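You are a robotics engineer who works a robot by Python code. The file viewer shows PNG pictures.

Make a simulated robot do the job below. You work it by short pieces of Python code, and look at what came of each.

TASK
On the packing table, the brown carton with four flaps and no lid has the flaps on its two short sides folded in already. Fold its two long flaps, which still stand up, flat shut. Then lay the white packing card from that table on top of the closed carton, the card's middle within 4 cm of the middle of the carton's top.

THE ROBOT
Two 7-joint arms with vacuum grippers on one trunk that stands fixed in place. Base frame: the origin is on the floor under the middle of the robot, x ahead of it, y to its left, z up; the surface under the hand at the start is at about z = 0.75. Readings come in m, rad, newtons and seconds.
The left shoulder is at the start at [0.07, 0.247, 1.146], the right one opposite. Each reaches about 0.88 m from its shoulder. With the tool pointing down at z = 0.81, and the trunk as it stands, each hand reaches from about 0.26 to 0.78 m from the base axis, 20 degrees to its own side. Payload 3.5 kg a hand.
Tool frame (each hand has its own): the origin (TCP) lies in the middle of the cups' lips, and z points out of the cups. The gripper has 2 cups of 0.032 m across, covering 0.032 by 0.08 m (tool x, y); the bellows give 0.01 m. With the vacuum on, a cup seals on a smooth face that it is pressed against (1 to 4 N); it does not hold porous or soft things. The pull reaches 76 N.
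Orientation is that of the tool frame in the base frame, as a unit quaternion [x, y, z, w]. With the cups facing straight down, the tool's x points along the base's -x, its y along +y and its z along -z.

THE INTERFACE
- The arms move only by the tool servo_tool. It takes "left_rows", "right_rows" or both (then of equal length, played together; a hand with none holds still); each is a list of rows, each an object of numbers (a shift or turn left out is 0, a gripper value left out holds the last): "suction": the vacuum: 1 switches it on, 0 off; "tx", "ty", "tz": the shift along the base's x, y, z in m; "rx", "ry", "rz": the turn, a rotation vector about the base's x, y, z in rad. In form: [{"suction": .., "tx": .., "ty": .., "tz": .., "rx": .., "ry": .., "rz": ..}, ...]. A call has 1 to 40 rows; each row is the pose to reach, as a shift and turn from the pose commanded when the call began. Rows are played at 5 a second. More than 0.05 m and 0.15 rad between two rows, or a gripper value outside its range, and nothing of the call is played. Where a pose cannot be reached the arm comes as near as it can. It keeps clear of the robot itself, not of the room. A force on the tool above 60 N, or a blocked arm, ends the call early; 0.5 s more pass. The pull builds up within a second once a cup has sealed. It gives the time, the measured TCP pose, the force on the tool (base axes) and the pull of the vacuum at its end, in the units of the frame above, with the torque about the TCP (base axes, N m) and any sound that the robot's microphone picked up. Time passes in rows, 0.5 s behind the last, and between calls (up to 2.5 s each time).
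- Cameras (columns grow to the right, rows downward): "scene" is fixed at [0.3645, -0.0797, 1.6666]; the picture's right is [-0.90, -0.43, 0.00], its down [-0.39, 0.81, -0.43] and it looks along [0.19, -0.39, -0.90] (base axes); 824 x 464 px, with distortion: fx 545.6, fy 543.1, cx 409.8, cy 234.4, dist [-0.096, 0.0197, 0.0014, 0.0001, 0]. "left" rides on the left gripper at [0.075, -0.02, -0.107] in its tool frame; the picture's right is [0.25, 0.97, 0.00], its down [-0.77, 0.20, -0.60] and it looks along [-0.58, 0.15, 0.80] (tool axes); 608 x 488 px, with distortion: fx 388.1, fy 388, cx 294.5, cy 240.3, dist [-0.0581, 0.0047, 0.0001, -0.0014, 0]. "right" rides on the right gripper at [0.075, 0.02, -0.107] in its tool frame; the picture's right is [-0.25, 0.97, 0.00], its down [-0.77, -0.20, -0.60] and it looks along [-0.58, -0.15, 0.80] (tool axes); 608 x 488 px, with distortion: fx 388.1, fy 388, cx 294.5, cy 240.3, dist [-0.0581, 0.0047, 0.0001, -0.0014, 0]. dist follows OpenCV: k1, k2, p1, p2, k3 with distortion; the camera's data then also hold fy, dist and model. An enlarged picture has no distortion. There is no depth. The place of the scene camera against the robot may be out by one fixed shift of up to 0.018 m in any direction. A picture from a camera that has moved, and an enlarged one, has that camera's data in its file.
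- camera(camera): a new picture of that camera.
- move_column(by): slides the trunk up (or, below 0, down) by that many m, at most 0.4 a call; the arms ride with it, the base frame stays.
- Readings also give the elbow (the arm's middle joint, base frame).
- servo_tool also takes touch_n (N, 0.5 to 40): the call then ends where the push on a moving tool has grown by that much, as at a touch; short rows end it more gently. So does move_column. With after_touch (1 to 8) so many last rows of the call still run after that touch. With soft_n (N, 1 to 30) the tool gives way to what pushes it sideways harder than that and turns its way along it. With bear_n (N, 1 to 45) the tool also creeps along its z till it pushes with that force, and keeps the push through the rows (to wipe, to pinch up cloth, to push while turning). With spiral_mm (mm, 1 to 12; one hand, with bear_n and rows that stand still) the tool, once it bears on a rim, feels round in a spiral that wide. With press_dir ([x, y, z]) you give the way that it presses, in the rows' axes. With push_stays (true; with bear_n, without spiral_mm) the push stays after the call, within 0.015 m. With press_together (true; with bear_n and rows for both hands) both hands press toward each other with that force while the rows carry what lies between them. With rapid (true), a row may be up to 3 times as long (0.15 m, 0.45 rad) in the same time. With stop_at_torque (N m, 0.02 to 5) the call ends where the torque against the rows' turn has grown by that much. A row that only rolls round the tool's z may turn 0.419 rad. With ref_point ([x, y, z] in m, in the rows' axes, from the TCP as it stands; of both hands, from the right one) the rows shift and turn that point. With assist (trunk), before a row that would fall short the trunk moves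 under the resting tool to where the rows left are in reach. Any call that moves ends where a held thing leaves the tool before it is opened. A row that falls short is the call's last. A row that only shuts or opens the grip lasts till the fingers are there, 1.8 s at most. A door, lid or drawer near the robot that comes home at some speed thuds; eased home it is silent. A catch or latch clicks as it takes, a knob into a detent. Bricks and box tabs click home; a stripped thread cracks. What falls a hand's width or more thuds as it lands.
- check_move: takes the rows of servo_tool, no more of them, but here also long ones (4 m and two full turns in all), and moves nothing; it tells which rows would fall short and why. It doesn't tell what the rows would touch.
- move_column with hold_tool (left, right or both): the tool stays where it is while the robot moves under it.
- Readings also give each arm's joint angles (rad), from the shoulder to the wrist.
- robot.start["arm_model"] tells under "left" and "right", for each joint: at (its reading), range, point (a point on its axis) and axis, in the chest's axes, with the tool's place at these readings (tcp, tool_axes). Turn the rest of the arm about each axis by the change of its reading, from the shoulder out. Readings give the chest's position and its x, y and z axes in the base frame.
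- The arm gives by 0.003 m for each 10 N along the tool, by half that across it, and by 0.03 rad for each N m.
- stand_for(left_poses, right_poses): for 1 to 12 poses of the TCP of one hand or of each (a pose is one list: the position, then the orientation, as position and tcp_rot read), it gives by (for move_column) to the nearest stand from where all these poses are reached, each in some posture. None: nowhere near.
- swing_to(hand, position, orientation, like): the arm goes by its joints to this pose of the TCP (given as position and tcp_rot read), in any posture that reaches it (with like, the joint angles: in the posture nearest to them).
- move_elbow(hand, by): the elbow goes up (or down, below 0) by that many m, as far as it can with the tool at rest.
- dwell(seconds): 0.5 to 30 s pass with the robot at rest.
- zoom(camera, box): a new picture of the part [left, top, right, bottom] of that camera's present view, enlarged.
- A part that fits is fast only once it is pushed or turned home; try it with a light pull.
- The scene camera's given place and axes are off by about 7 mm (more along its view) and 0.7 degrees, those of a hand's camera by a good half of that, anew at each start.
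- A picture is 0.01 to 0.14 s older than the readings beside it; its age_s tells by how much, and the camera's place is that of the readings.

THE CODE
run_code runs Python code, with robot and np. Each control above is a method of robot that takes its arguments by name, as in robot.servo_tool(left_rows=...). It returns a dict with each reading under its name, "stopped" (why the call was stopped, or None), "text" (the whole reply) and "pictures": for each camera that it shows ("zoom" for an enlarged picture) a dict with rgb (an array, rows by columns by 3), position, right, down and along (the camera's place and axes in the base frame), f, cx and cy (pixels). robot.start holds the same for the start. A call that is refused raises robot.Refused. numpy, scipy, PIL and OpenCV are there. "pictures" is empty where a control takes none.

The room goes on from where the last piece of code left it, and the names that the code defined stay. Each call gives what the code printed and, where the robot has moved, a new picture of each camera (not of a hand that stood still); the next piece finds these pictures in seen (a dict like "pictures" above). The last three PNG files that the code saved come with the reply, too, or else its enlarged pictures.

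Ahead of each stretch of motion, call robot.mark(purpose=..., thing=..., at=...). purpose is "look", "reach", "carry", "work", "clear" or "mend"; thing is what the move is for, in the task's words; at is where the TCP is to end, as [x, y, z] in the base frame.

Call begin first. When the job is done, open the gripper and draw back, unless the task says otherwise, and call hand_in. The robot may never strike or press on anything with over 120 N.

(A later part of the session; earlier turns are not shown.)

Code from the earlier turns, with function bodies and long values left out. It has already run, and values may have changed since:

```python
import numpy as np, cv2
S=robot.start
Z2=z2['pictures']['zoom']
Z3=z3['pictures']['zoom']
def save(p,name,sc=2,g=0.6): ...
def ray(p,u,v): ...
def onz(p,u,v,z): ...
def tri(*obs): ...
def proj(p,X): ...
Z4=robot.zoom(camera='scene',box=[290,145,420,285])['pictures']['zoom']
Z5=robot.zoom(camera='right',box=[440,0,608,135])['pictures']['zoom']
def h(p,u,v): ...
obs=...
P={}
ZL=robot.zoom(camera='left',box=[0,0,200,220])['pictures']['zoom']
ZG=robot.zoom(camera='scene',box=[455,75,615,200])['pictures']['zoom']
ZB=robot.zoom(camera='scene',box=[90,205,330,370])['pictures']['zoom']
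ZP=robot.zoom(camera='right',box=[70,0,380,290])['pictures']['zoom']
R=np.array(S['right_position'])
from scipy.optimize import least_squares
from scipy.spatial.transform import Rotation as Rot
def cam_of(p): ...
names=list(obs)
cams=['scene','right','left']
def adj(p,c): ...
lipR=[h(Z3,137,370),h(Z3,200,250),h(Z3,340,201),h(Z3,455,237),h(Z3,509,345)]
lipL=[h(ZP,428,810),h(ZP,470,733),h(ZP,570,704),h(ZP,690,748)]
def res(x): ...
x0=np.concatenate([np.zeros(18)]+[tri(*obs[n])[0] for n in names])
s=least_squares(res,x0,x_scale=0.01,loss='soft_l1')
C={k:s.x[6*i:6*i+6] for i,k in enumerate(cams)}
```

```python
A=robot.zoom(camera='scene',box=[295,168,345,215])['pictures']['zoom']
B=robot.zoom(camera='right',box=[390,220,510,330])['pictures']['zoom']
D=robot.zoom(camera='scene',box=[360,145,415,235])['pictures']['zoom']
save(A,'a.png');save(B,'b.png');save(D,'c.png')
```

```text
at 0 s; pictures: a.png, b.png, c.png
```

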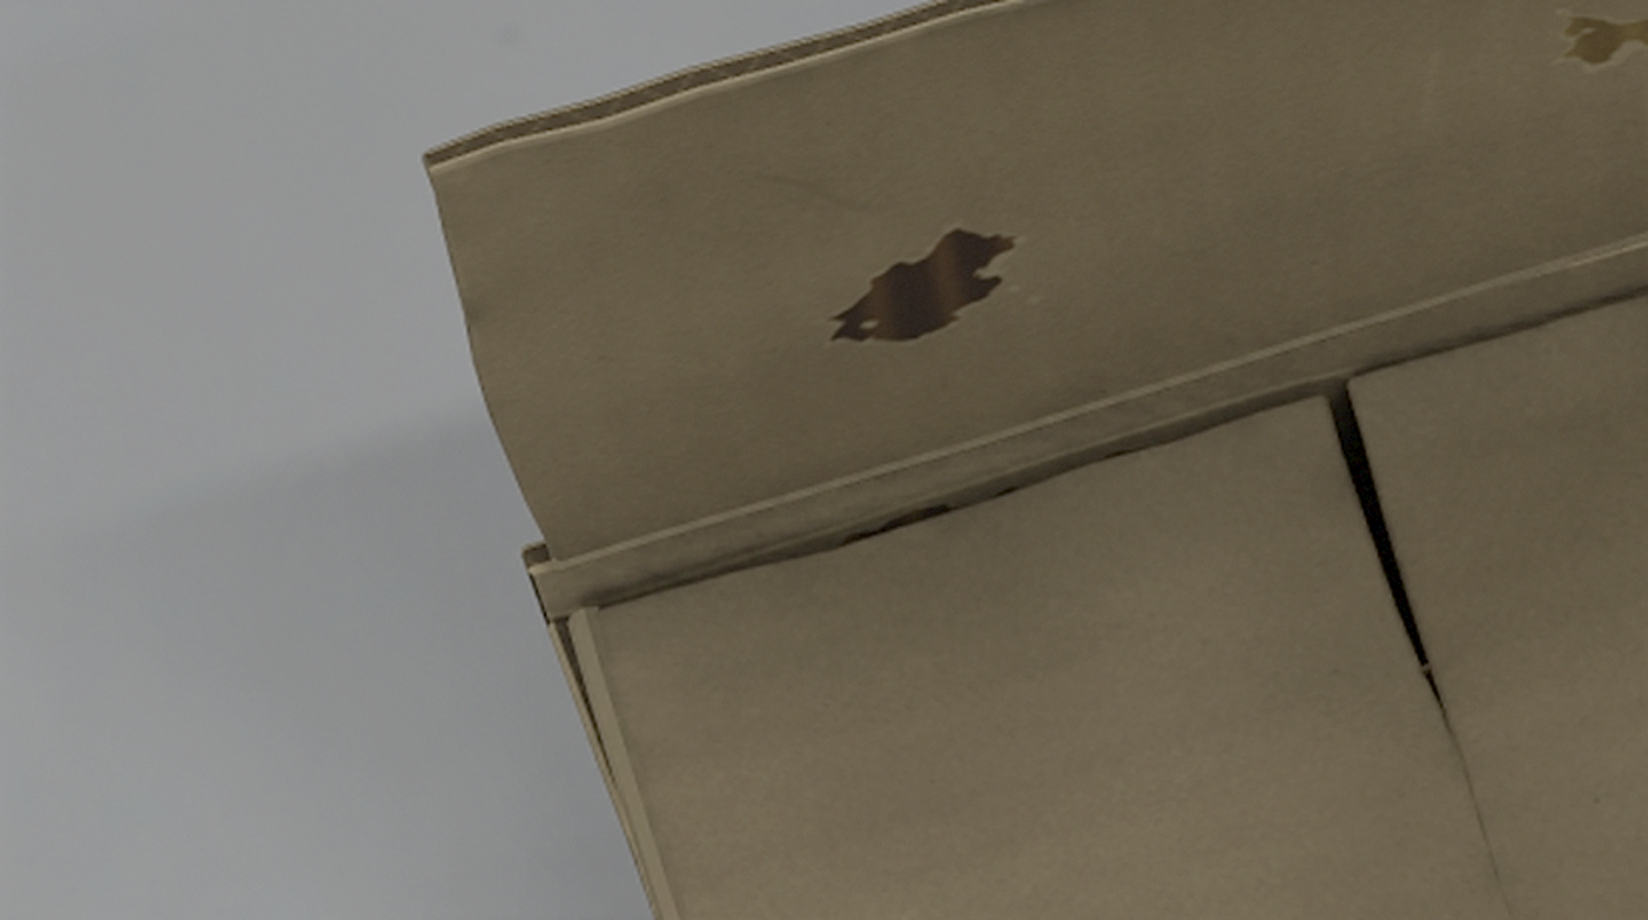

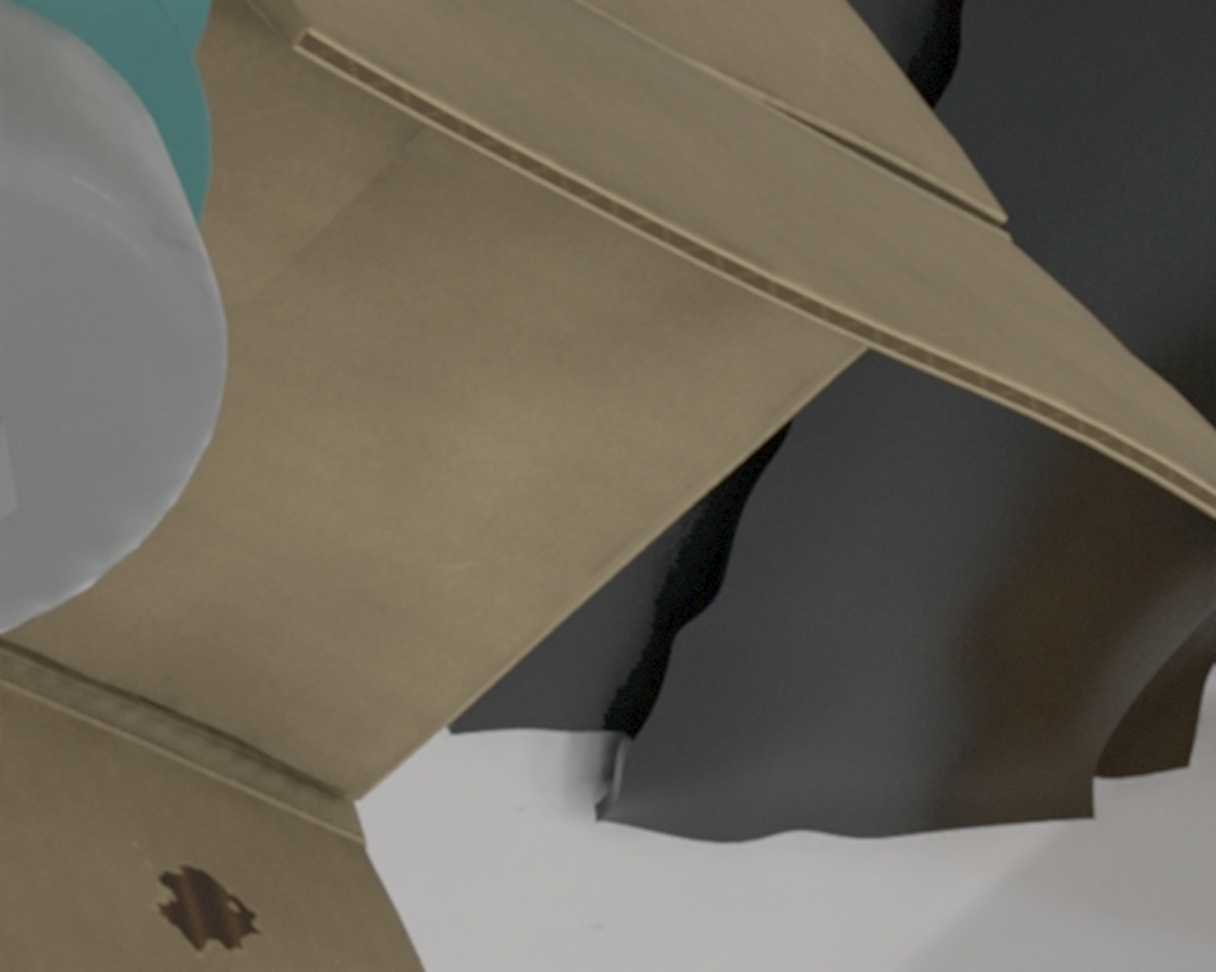

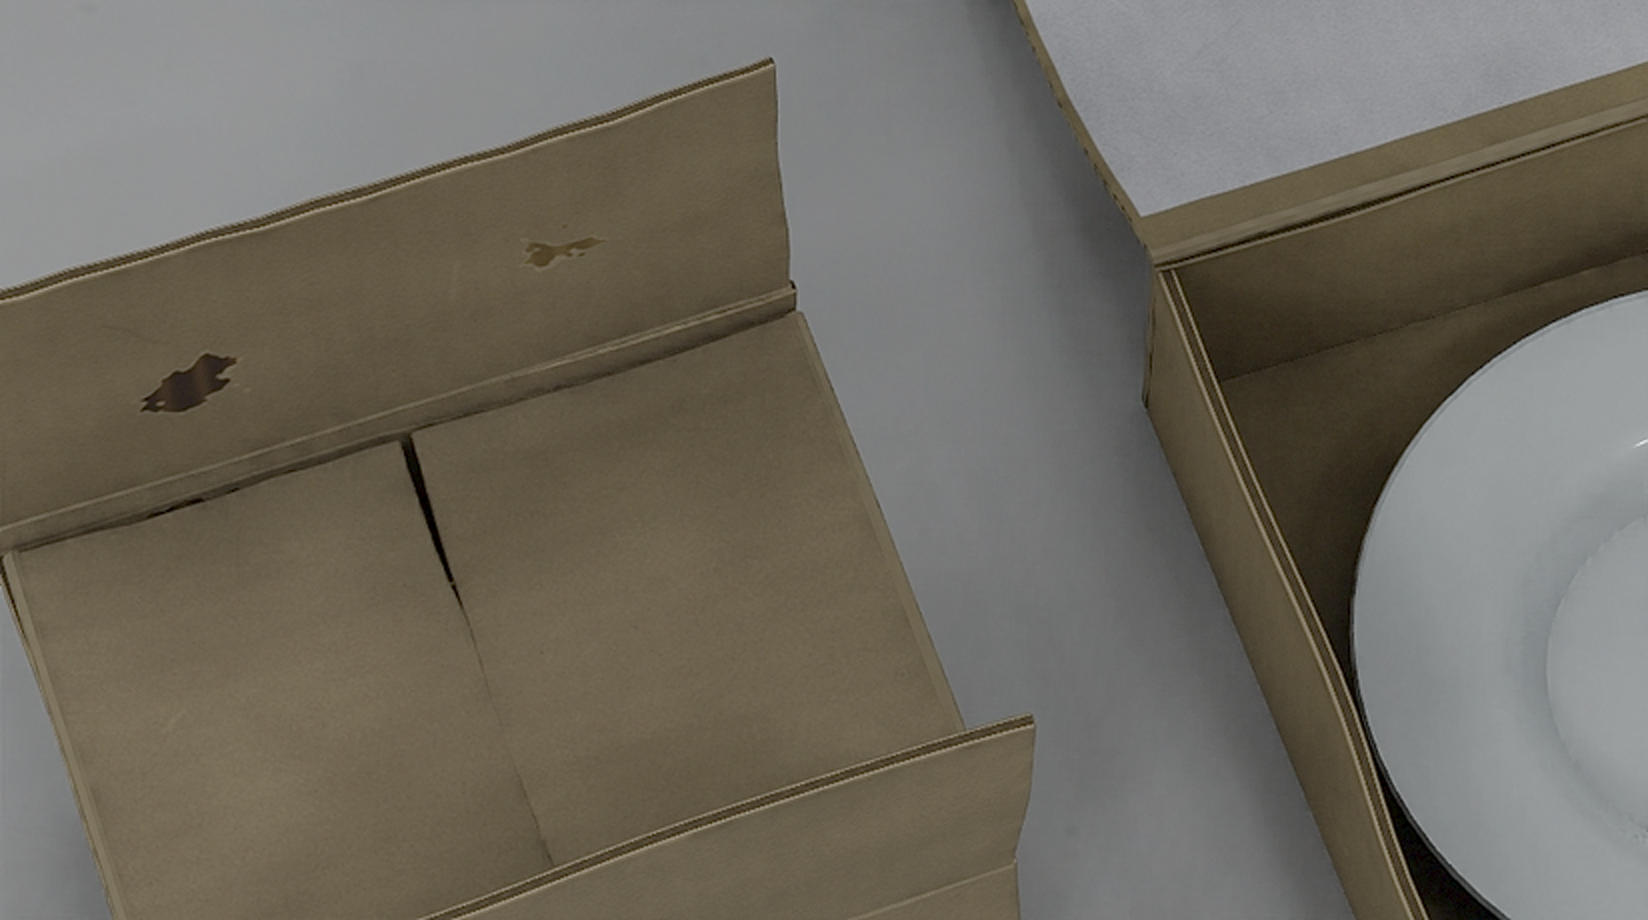

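```python
u=(P['botL']-P['botR'])+(P['nearTipL']-P['nearTipR'])+(P['farTipL']-P['farTipR']);u[2]=0;u/=np.linalg.norm(u)
n=np.array([u[1],-u[0],0]);O=(P['botL']+P['botR'])/2;O[2]=0
def W(s,t,z): return O+s*n+t*u+np.array([0,0,z])
def Lc(X): X=np.array(X);return np.array([(X-O)@n,(X-O)@u,X[2]])
for k in names[:13]: print(k,Lc(P[k]))
yawC=np.arctan2(u[1],u[0])-np.pi/2;print(np.degrees(yawC))
R0=Rot.from_quat([0,1,0,0])
def ori(yaw): return Rot.from_rotvec([0,0,yaw])*R0
cmd={'right':(np.array(S['right_position']),Rot.from_quat(S['right_tcp_rot'])),'left':(np.array(S['left_position']),Rot.from_quat(S['left_tcp_rot']))}
def mkrows(hand,poses,suction=None):
    p0,r0=cmd[hand];rows=[]
    for p,r in poses:
        d=np.array(p)-p0;w=(r*r0.inv()).as_rotvec()
        row=dict(tx=float(d[0]),ty=float(d[1]),tz=float(d[2]),rx=float(w[0]),ry=float(w[1]),rz=float(w[2]))
        if suction is not None: row['suction']=suction
        rows.append(row)
    return rows
def bez(ctrl,r0,r1,N,rotend=1.0):
    ctrl=np.array(ctrl);ts=np.linspace(0,1,300)
    from math import comb
    m=len(ctrl)-1
    pts=sum(comb(m,i)*((1-ts)**(m-i)*ts**i)[:,None]*ctrl[i] for i in range(m+1))
    L=np.r_[0,np.cumsum(np.linalg.norm(np.diff(pts,axis=0),axis=1))];L/=L[-1]
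    out=[];w=(r1*r0.inv()).as_rotvec()
    for i in range(1,N+1):
        x=i/N;f=x*x*(3-2*x)
        xr=min(1,x/rotend);g=xr*xr*(3-2*xr)
        out.append((np.array([np.interp(f,L,pts[:,k]) for k in range(3)]),Rot.from_rotvec(w*g)*r0))
    return out
def play(hand,poses,suction=None,**kw):
    r=robot.servo_tool(**{hand+'_rows':mkrows(hand,poses,suction)},**kw)
    if r['stopped'] is None and not any(k in kw for k in('soft_n','bear_n')): cmd[hand]=(np.array(poses[-1][0]),poses[-1][1])
    else: cmd[hand]=(np.array(r[hand+'_position']),Rot.from_quat(r[hand+'_tcp_rot']))
    print('stopped:',r['stopped'],'| pos',r[hand+'_position'],'local',Lc(r[hand+'_position']),'F',r[hand+'_ft_force'],'M',r[hand+'_moment'],'pull',r[hand+'_pull'])
    return r
RC=ori(yawC)
app=bez([cmd['right'][0],W(-0.055,-0.02,0.99),W(-0.042,0,0.912)],cmd['right'][1],RC,11,0.85)
print(robot.check_move(right_rows=mkrows('right',app+[(W(0.04,0,0.855),RC),(W(0.06,0,0.96),RC),(W(0.155,0,0.96),RC),(W(0.155,0,0.915),RC),(W(0.07,0,0.858),RC)]))['text'])
print(robot.stand_for(left_poses=[list(W(0.058,0,0.86))+list(ori(0).as_quat())])['text'])
```

```text
nearTipR [-0.0112 -0.0684  0.9247]
nearTipL [-0.0111  0.0694  0.9242]
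farTipR [ 0.1077 -0.0678  0.9324]
farTipL [0.1076 0.0682 0.9307]
nearHingeL [-0.0009  0.0703  0.8512]
farHingeL [0.115  0.0712 0.8543]
botR [ 0.0001 -0.0696  0.752 ]
botL [-0.0001  0.0696  0.7514]
stain [0.111  0.0328 0.8855]
c1 [-0.0801  0.0066  0.7504]
c2 [-0.1309 -0.0497  0.75  ]
c3 [-0.2255  0.0351  0.7504]
c4 [-0.1747  0.0913  0.7506]
-44.33099145495968
every row is in reach
by: None
at 0 s; pictures: scene
```

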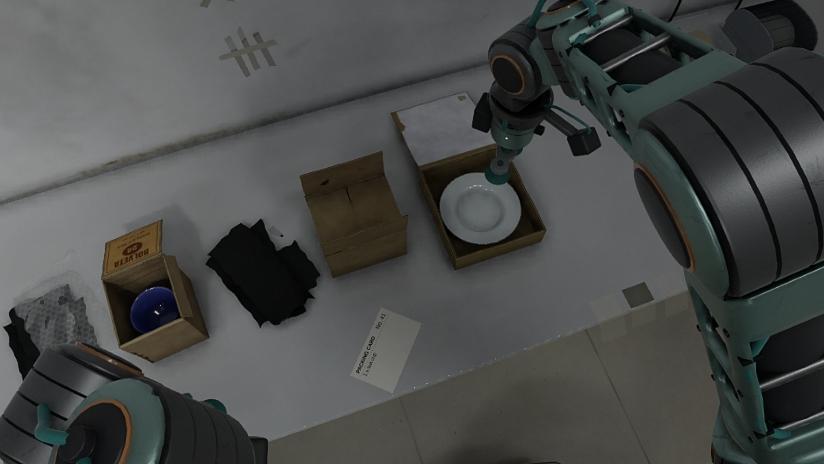

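```python
robot.mark(purpose='reach',thing='near long flap of the brown carton',at=[float(v) for v in app[-1][0]])
r=play('right',app,suction=0)
print(r['text'])
```

```text
stopped: None | pos [0.5577, -0.3439, 0.9111] local [-0.0433 -0.0024  0.9111] F [0.4, -0.5, 0.0] M [0.02, 0.01, 0.0] pull 0.0
time: 2.6
left_position: [0.5546, -0.0256, 1.146]
left_tcp_rot: [0.0, 1.0, 0.0, 0.0]
left_ft_force: [-0.3, 0.0, -0.5]
left_moment: [0.0, 0.0, -0.01]
left_pull: 0.1
left_joint angles: [2.487, -0.223, 0.735, 1.21, 0.82, -1.18, -0.063]
left_elbow: [0.2968, 0.1463, 1.4044]
right_position: [0.5577, -0.3439, 0.9111]
right_tcp_rot: [0.378, 0.926, -0.001, 0.002]
right_ft_force: [0.4, -0.5, 0.0]
right_moment: [0.02, 0.01, 0.0]
right_pull: 0.0
right_joint angles: [2.271, -0.019, -0.361, 1.709, -0.34, -0.567, 0.738]
right_elbow: [0.3638, -0.2518, 1.3529]
right joints allow a turn about the tool's z of: [2.793, -4.189]
trunk travel left (down, up): [-0.641, 0.199]
chest position: [0.0, -0.001, 1.145]
chest axes: [[1.0, 0.0, -0.0003], [0.0, 1.0, 0.0003], [0.0003, -0.0003, 1.0]]
at 3 s; pictures: scene, right
```

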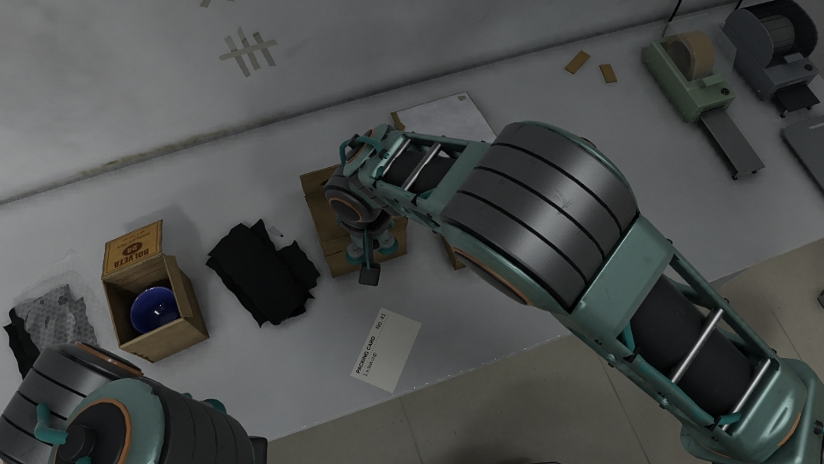

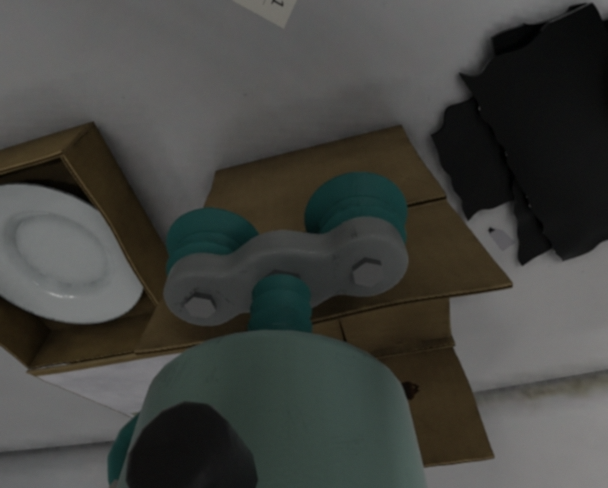

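```python
Rs=Rot.from_quat(S['right_tcp_rot'])
ct=Rs.inv().apply(C['right'][:3]);cr=Rs.inv().apply(C['right'][3:])
def fixR(p,r):
    Rn=Rot.from_quat(r['right_tcp_rot']);return adj(p,np.r_[Rn.apply(ct),Rn.apply(cr)])
def fixS(p): return adj(p,C['scene'])
p1=seen['right'];r1=r
print(Rs.inv().apply(S['pictures']['right']['position']-R), Rot.from_quat(r['right_tcp_rot']).inv().apply(p1['position']-np.array(r['right_position'])))
for k in ['nearTipR','nearTipL','farTipL','nearHingeL','farHingeL','botR','botL','c1','pl2']:
    print(k,proj(fixR(p1,r),P[k]),proj(p1,P[k]))
save(p1,'a.png')
```

```text
[ 0.0777  0.0195 -0.108 ] [ 0.0751  0.0186 -0.1072]
nearTipR [141.1536 350.3596] [154.9346 351.0908]
nearTipL [521.3388 280.7704] [524.2634 285.0251]
farTipL [499.79   454.9417] [501.3868 453.6454]
nearHingeL [453.1063 193.1427] [456.9163 198.1209]
farHingeL [458.0438 341.7084] [460.1368 342.8073]
botR [218.5477 168.6661] [224.6833 171.6055]
botL [405.0546 122.061 ] [408.757  126.7007]
c1 [287.8324  24.2088] [294.656   30.6856]
pl2 [ 95.7907 118.2712] [104.2108 121.6726]
at 3 s; pictures: a.png
```

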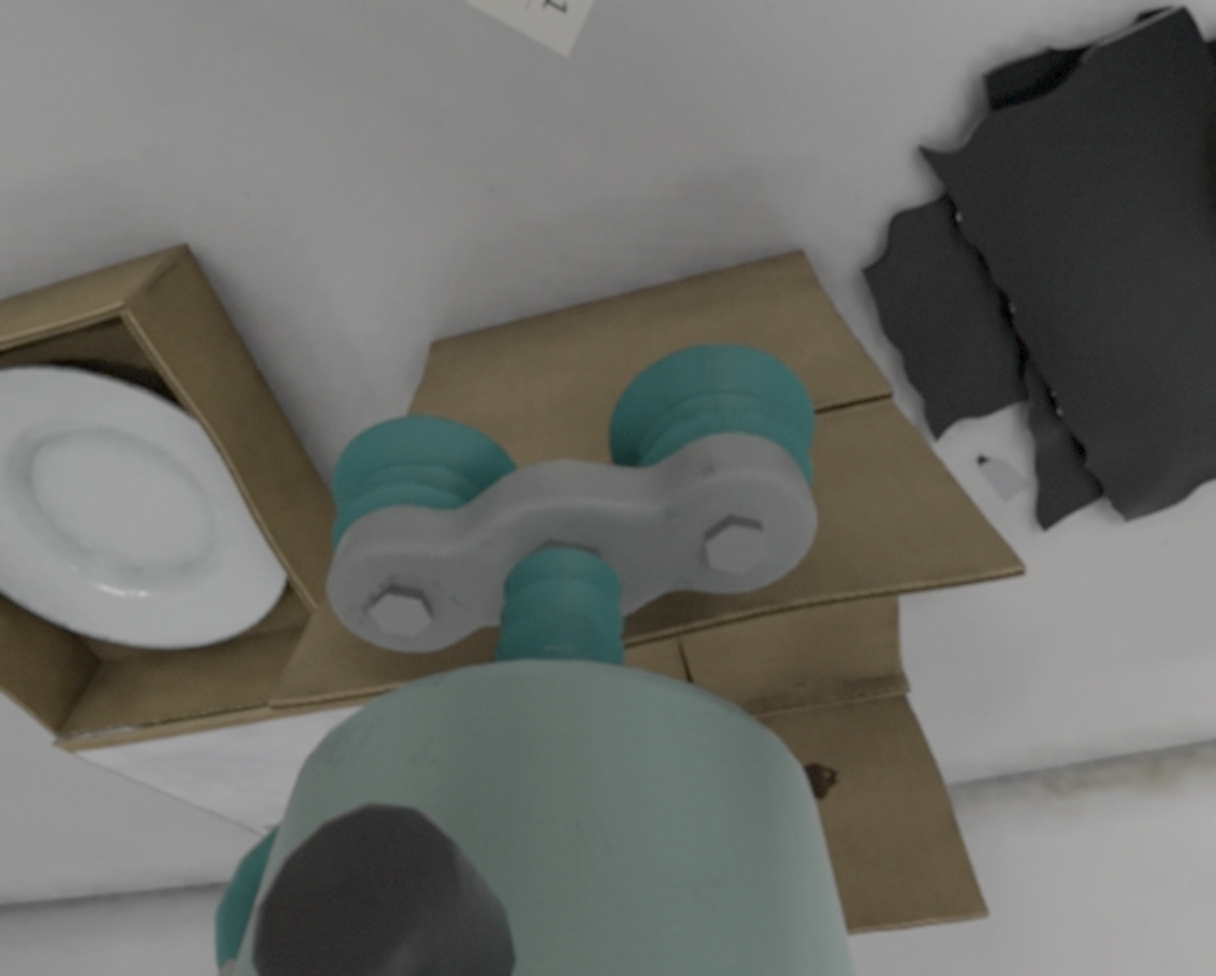

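```python
cmd['right']=(cmd['right'][0]+np.array([-0.002,-0.0004,-0.0005]),cmd['right'][1])
def nearpt(a):
    rr=0.055+0.005*a/98;a=np.radians(a)
    return W(0.001+rr*np.cos(a)-0.0015*np.sin(a)-0.016,-0.001,0.852+rr*np.sin(a)+0.0015*np.cos(a))
robot.mark(purpose='work',thing='near long flap of the brown carton',at=[float(v) for v in nearpt(0)])
poses=[(W(-0.034,-0.001,0.911),RC)]+[(nearpt(a),RC) for a in (98,91,84,77,70,62,55)]
r=play('right',poses,touch_n=8)
save(seen['right'],'a.png')
for k in ['botR','botL','nearHingeL','farTipL','pl2']: print(k,2*proj(fixR(seen['right'],r),P[k]))
```

```text
stopped: None | pos [0.6017, -0.3856, 0.901] local [ 0.0173 -0.0015  0.901 ] F [-0.1, -0.2, -0.3] M [-0.01, 0.02, 0.04] pull 0.1
botR [437.0723 337.3614]
botL [810.0742 244.1556]
nearHingeL [906.1579 386.3254]
farTipL [999.5237 909.9064]
pl2 [191.5649 236.5761]
at 6 s; pictures: scene, right, a.png
```

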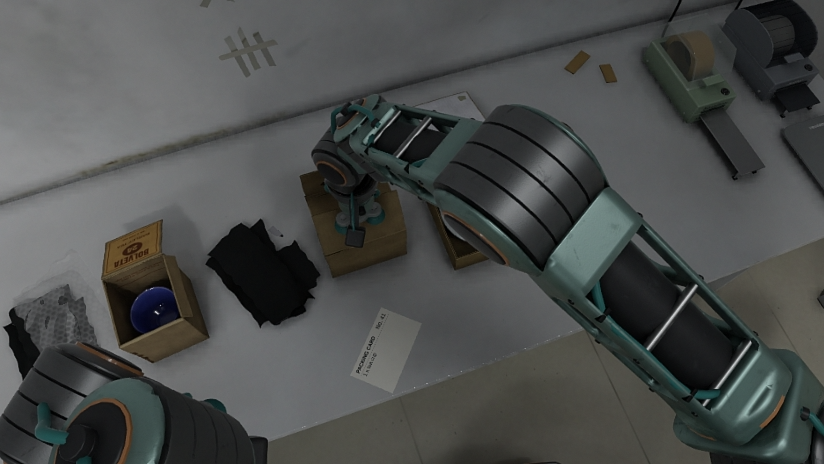

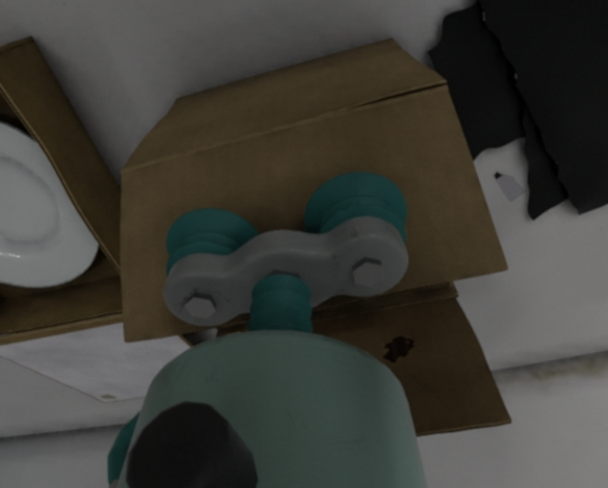

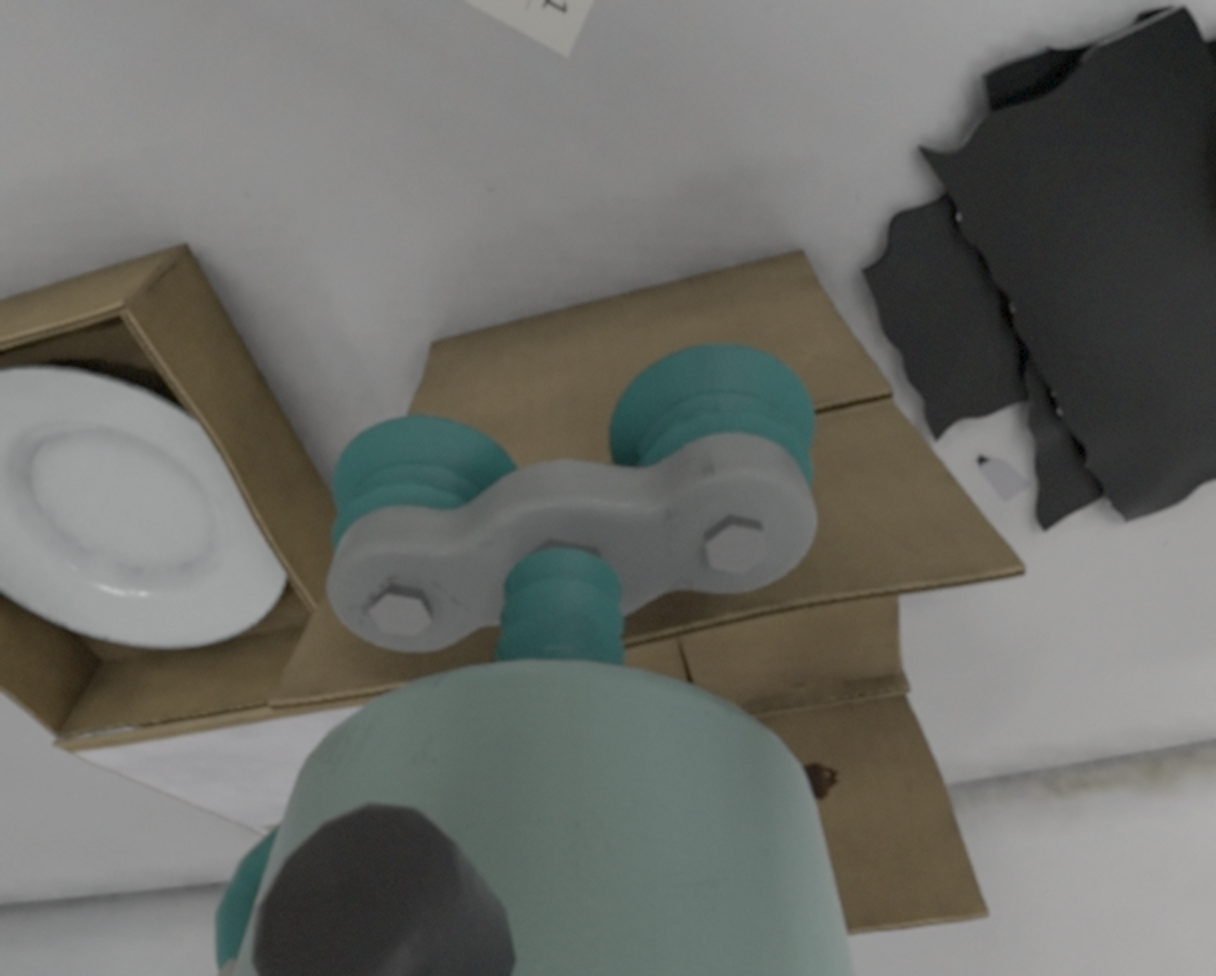

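```python
e=nearpt(0)
poses=[(nearpt(a),RC) for a in (48,41,34,27,20,14,9,5,2,0)]+[(e-[0,0,d],RC) for d in (0.0015,0.003,0.0045,0.006)]
r=play('right',poses,touch_n=4)
print(r['text'])
```

```text
stopped: None | pos [0.6194, -0.4, 0.8494] local [0.0401 0.0006 0.8494] F [-0.6, -0.2, 2.5] M [0.01, -0.02, -0.05] pull 0.0
time: 9.2
left_position: [0.5541, -0.0254, 1.1462]
left_tcp_rot: [0.0, 1.0, 0.0, 0.0]
left_ft_force: [1.2, 0.0, 0.1]
left_moment: [0.03, 0.02, 0.01]
left_pull: 0.1
left_joint angles: [2.485, -0.223, 0.735, 1.21, 0.82, -1.18, -0.063]
left_elbow: [0.2968, 0.1463, 1.4044]
right_position: [0.6194, -0.4, 0.8494]
right_tcp_rot: [0.377, 0.926, 0.0, 0.003]
right_ft_force: [-0.6, -0.2, 2.5]
right_moment: [0.01, -0.02, -0.05]
right_pull: 0.0
right_joint angles: [2.014, 0.131, -0.349, 1.33, -0.332, -0.665, 0.716]
right_elbow: [0.3997, -0.3045, 1.2711]
right joints allow a turn about the tool's z of: [3.316, -4.363]
trunk travel left (down, up): [-0.641, 0.199]
chest position: [-0.0004, -0.0007, 1.1451]
chest axes: [[1.0, 0.0, 0.0002], [0.0, 1.0, 0.0], [-0.0002, 0.0, 1.0]]
at 9 s; pictures: scene, right
```

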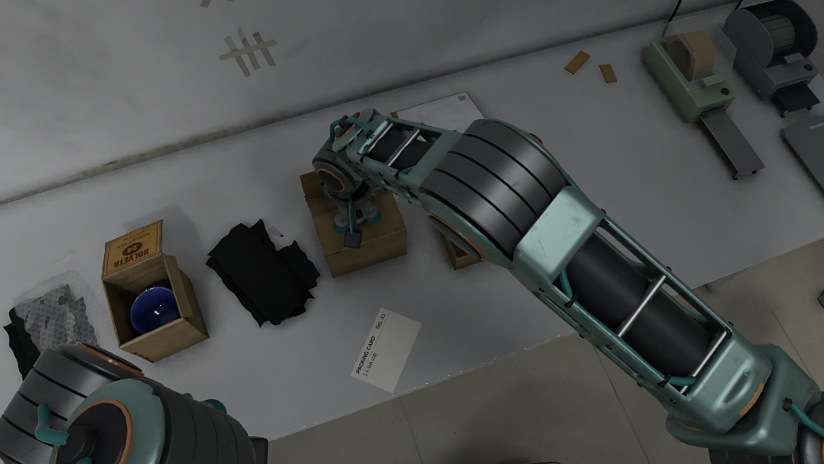

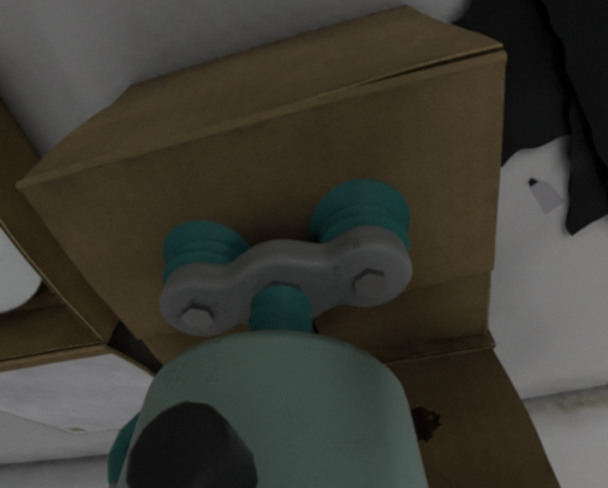

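```python
over=bez([cmd['right'][0],W(0.035,0,0.98),W(0.165,0,1.0),W(0.143,0,0.918)],RC,RC,12)
for p,_ in over: print(Lc(p))
ok=all(not(0.083<Lc(p)[0]<0.133) or p[2]>0.944 for p,_ in over);print(ok)
if ok:
    robot.mark(purpose='reach',thing='far long flap of the brown carton',at=[float(v) for v in over[-1][0]])
    r=play('right',over)
```

```text
[ 0.0399 -0.001   0.8519]
[ 0.0401 -0.0009  0.864 ]
[ 0.042  -0.0007  0.8821]
[ 0.0474 -0.0006  0.9044]
[ 0.0583 -0.0004  0.928 ]
[ 0.0757 -0.0002  0.9492]
[ 0.099  -0.0001  0.9636]
[ 0.1245 -0.      0.9657]
[ 0.1419 -0.      0.952 ]
[ 0.1455 -0.      0.9342]
[ 0.144  -0.      0.9223]
[0.143 0.    0.918]
True
stopped: None | pos [0.6939, -0.4711, 0.9199] local [0.143  0.0018 0.9199] F [-0.1, 0.1, 0.7] M [-0.01, -0.02, -0.01] pull 0.1
at 12 s; pictures: scene, right
```

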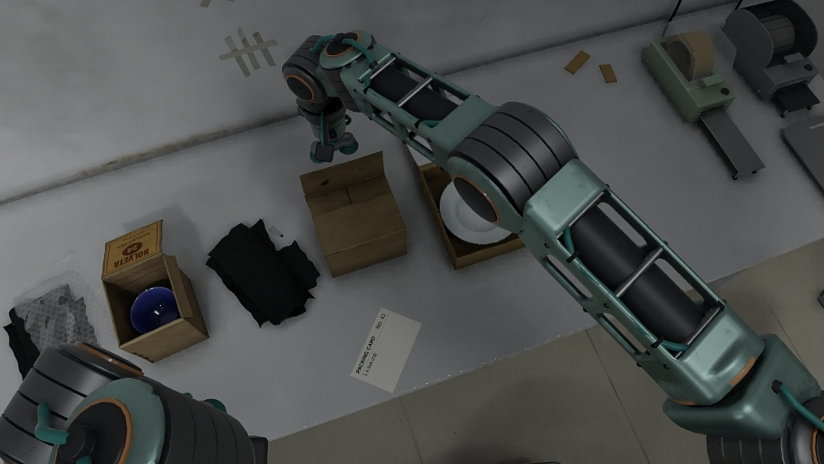

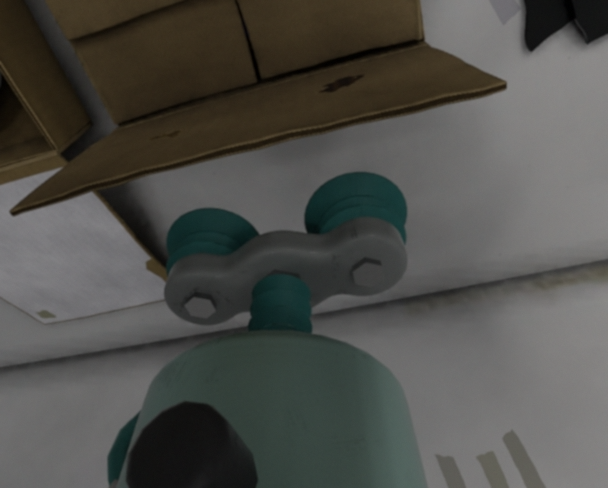

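```python
Z6=robot.zoom(camera='scene',box=[290,145,420,285])['pictures']['zoom'];save(Z6,'a.png')
for a in (0,5,10,15):
    for t in(-0.068,0.069):
        X=W(0.001+0.074*np.cos(np.radians(a)),t,0.8535+0.074*np.sin(np.radians(a)))
        print(a,t,2*proj(fixS(Z6),X),proj(fixR(seen['right'],r),X))
for k in('farTipL','farTipR'):print(proj(fixR(seen['right'],r),P[k]))
```

```text
0 -0.068 [1058.6045  309.9755] [74.0755 34.8787]
0 0.069 [549.5671 468.8019] [421.6877 -76.3956]
5 -0.068 [1058.1094  298.431 ] [66.0675 37.1491]
5 0.069 [545.686  458.0591] [426.7904 -78.5296]
10 -0.068 [1058.3218  288.6159] [56.6945 38.0241]
10 0.069 [542.3772 449.1271] [432.141  -82.8985]
15 -0.068 [1059.2544  280.6356] [45.8304 37.3377]
15 0.069 [539.6765 442.1074] [437.7563 -89.8009]
[520.0677  74.9772]
[ 12.9522 207.4426]
at 12 s; pictures: a.png
```

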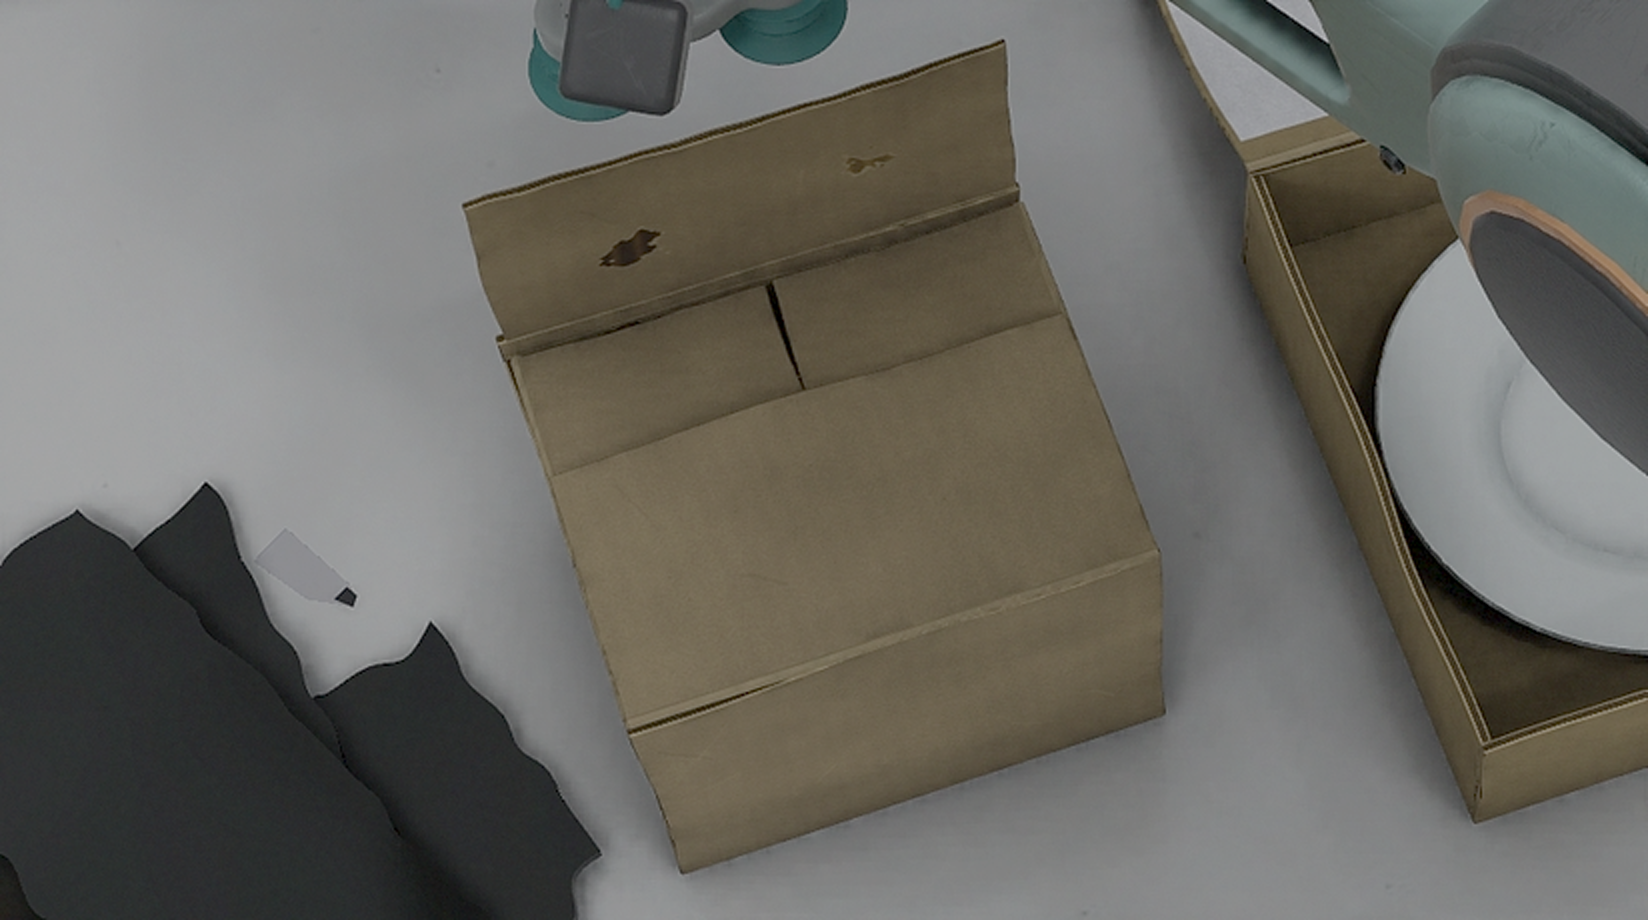

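```python
def farpt(a):
    rr=0.056+0.005*a/85;a=np.radians(a)
    return W(0.114-rr*np.cos(a)+0.0015*np.sin(a)+0.016,-0.001,0.856+rr*np.sin(a)+0.0015*np.cos(a))
e=farpt(0)
poses=[(W(0.136,-0.0005,0.9173),RC)]+[(farpt(a),RC) for a in (85,78,71,64,57,50,43,36,29,22,15,9,5,2,0)]+[(e-[0,0,d],RC) for d in (0.0015,0.003,0.0045,0.006)]
robot.mark(purpose='work',thing='far long flap of the brown carton',at=[float(v) for v in poses[-1][0]])
r=play('right',poses,touch_n=5)
```

```text
stopped: None | pos [0.6418, -0.4242, 0.8533] local [ 0.073  -0.0011  0.8533] F [-1.1, 0.0, 1.9] M [-0.05, -0.02, 0.01] pull 0.0
at 18 s; pictures: scene, right
```

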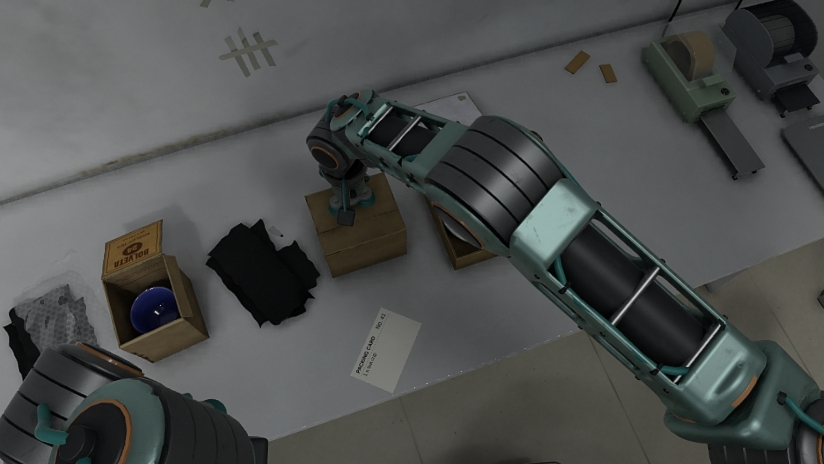

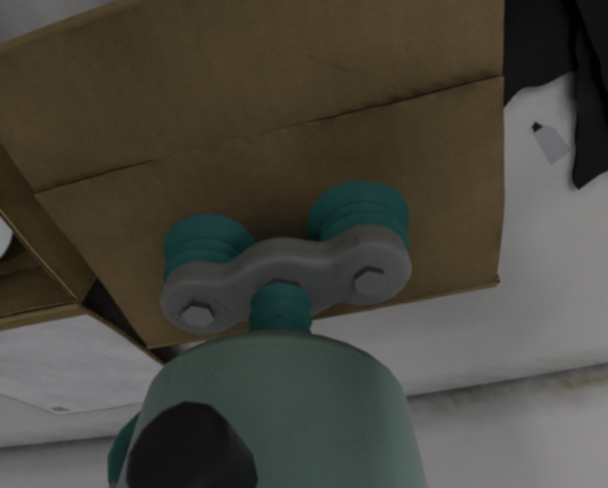

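```python
cc=np.mean([P[k] for k in('c1','c2','c3','c4')],axis=0)
ax=(P['c4']-P['c1'])+(P['c3']-P['c2']);yawK=np.arctan2(ax[1],ax[0])-np.pi/2;RK=ori(yawK);print(cc,np.degrees(yawK))
p0=cmd['right'][0];tgt=np.array([cc[0],cc[1],0.772])
path=bez([p0,p0+[0,0,0.09],np.array([cc[0],cc[1],0.95]),tgt],RC,RK,13,0.85)
for p,_ in path: print(Lc(p))
robot.mark(purpose='reach',thing='white packing card',at=[float(cc[0]),float(cc[1]),0.748])
r=play('right',path)
```

```text
[ 0.4956 -0.2508  0.7504] 3.81164298968466
[ 0.0737 -0.001   0.8573]
[ 0.0693 -0.0005  0.8727]
[0.0543 0.0009 0.8919]
[0.0273 0.0035 0.9069]
[-0.0077  0.0069  0.9138]
[-0.046   0.0105  0.9111]
[-0.0831  0.0141  0.8981]
[-0.1141  0.0171  0.8755]
[-0.1355  0.0191  0.8469]
[-0.147   0.0202  0.818 ]
[-0.1516  0.0207  0.7939]
[-0.1527  0.0208  0.7778]
[-0.1528  0.0208  0.772 ]
stopped: None | pos [0.4954, -0.2517, 0.7704] local [-0.1523  0.02    0.7704] F [0.6, 0.0, -1.2] M [-0.01, -0.04, -0.02] pull 0.1
at 21 s; pictures: scene, right
```

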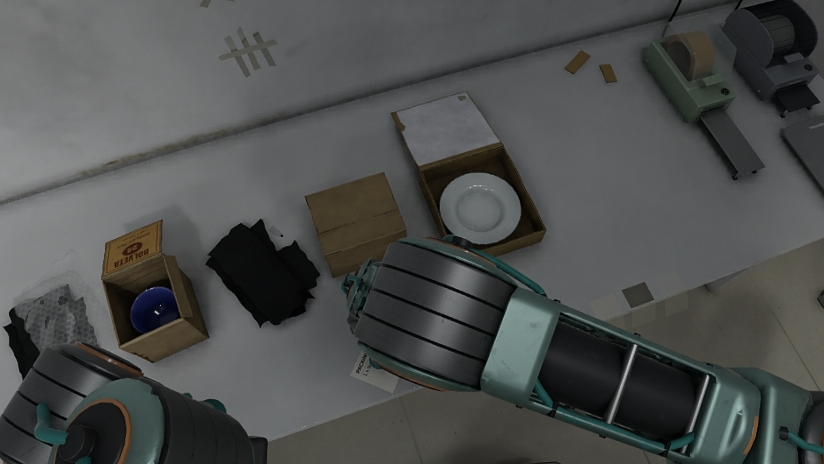

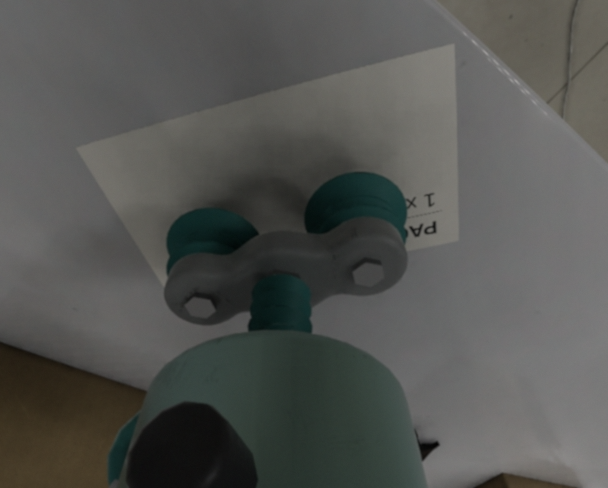

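```python
for pp in(seen['right'],fixR(seen['right'],r)):
    q=[onz(pp,*uv,0.7504) for uv in((77,148),(455,44),(459,240))];print(q,(q[0]+q[2])/2)
Z7=robot.zoom(camera='scene',box=[290,145,420,285])['pictures']['zoom'];save(Z7,'a.png')
for a in (0,5,10):
    for t in(-0.068,0.069):
        X=W(0.114-0.075*np.cos(np.radians(a)),t,0.857+0.075*np.sin(np.radians(a)))
        print(a,t,2*proj(fixS(Z7),X))
```

```text
[array([ 0.4584, -0.3235,  0.7504]), array([ 0.4493, -0.1932,  0.7504]), array([ 0.5269, -0.1878,  0.7504])] [ 0.4927 -0.2557  0.7504]
[array([ 0.4621, -0.3186,  0.7504]), array([ 0.4537, -0.1909,  0.7504]), array([ 0.5298, -0.1859,  0.7504])] [ 0.4959 -0.2522  0.7504]
0 -0.068 [1103.8239  418.6804]
0 0.069 [585.6151 583.0784]
5 -0.068 [1102.8749  405.609 ]
5 0.069 [581.2287 570.8004]
10 -0.068 [1101.1763  390.5929]
10 0.069 [576.1952 556.4928]
at 21 s; pictures: a.png
```

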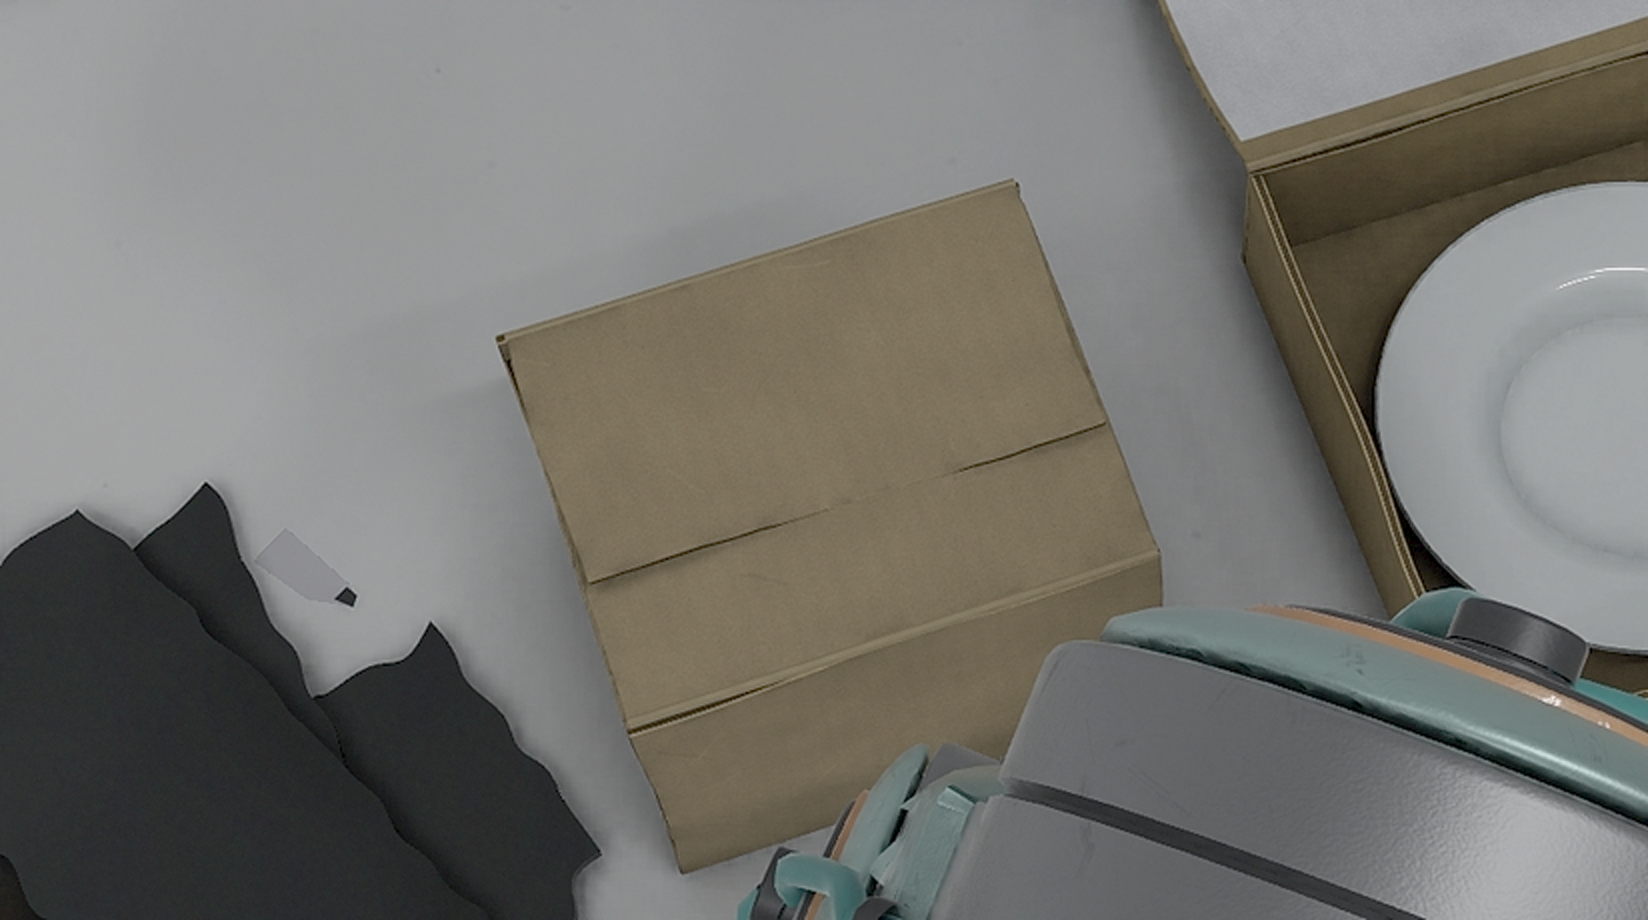

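```python
poses=[(np.array([cc[0],cc[1],z]),RK) for z in (0.767,0.762,0.757,0.753,0.750,0.748,0.7465,0.7455,0.7455,0.7455)]
r=play('right',poses,suction=1,touch_n=6)
```

```text
stopped: stopped in row 9 (right hand): the force on the tool changed by as much as was asked; the commanded pose now lies on the row's line, as far along as the tool got | pos [0.4956, -0.2511, 0.7497] local [-0.1525  0.0206  0.7497] F [-0.3, -0.7, 3.2] M [-0.03, 0.01, 0.01] pull 8.0
at 23 s; pictures: scene, right
```

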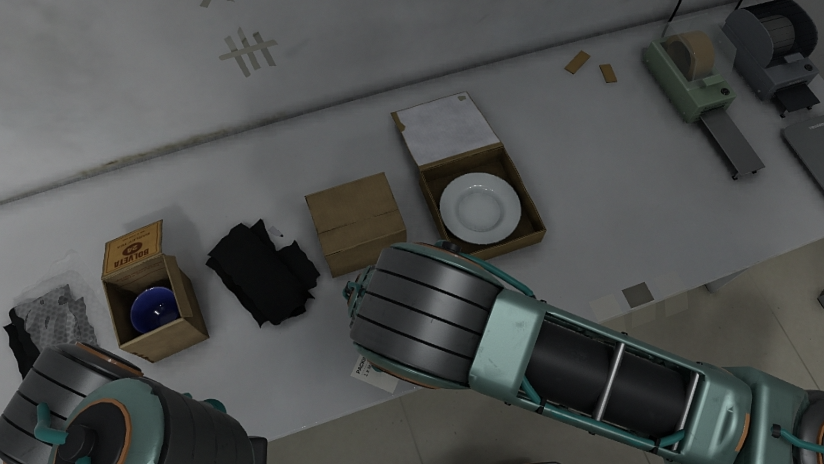

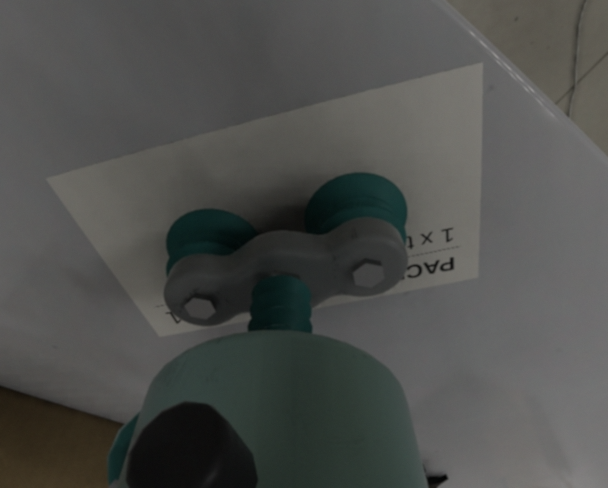

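```python
d=robot.dwell(seconds=0.5);print(d['right_pull'],d['right_ft_force'],d['right_position'])
p0=cmd['right'][0];top=W(0.0575,0,0.874)
path=bez([p0,p0+[0,0,0.20],W(0.03,0,0.965),top],cmd['right'][1],RC,15,0.9)
corn=np.array([[a*0.038,b*0.064,0] for a in(-1,1) for b in(-1,1)])
for p,rr in path: print(Lc(p),max(Lc(p+c)[0] for c in rr.apply(corn)))
if d['right_pull']>6:
    robot.mark(purpose='carry',thing='white packing card',at=[float(v) for v in W(0.0575,0,0.858)])
    r=play('right',path,suction=1)
```

```text
8.4 [0.2, -0.7, 0.5] [0.4956, -0.2511, 0.7497]
[-0.1525  0.0206  0.7541] -0.07971704206306257
[-0.1521  0.0205  0.7667] -0.07991114242919985
[-0.1504  0.0203  0.7859] -0.07933335733925027
[-0.1461  0.0198  0.8105] -0.07677249241329774
[-0.1375  0.0189  0.8384] -0.07067777581866759
[-0.123   0.0173  0.8673] -0.05939088320444764
[-0.1015  0.0149  0.8937] -0.04175969122311756
[-0.0735  0.0119  0.9141] -0.01807983424701776
[-0.0415  0.0086  0.9254] 0.009404000417525113
[-0.0094  0.0054  0.9267] 0.03711449350831868
[0.0185 0.0027 0.9187] 0.061213360004983966
[0.0389 0.001  0.9047] 0.078701827468157
[0.0508 0.0002 0.8895] 0.08898085507194715
[0.0561 0.     0.8782] 0.09408644895066909
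[0.0575 0.     0.874 ] 0.09550000000000003
stopped: None | pos [0.6309, -0.4122, 0.8746] local [ 0.0568 -0.0001  0.8746] F [0.4, 0.0, 0.1] M [-0.03, -0.04, -0.02] pull 7.9
at 27 s; pictures: scene, right
```

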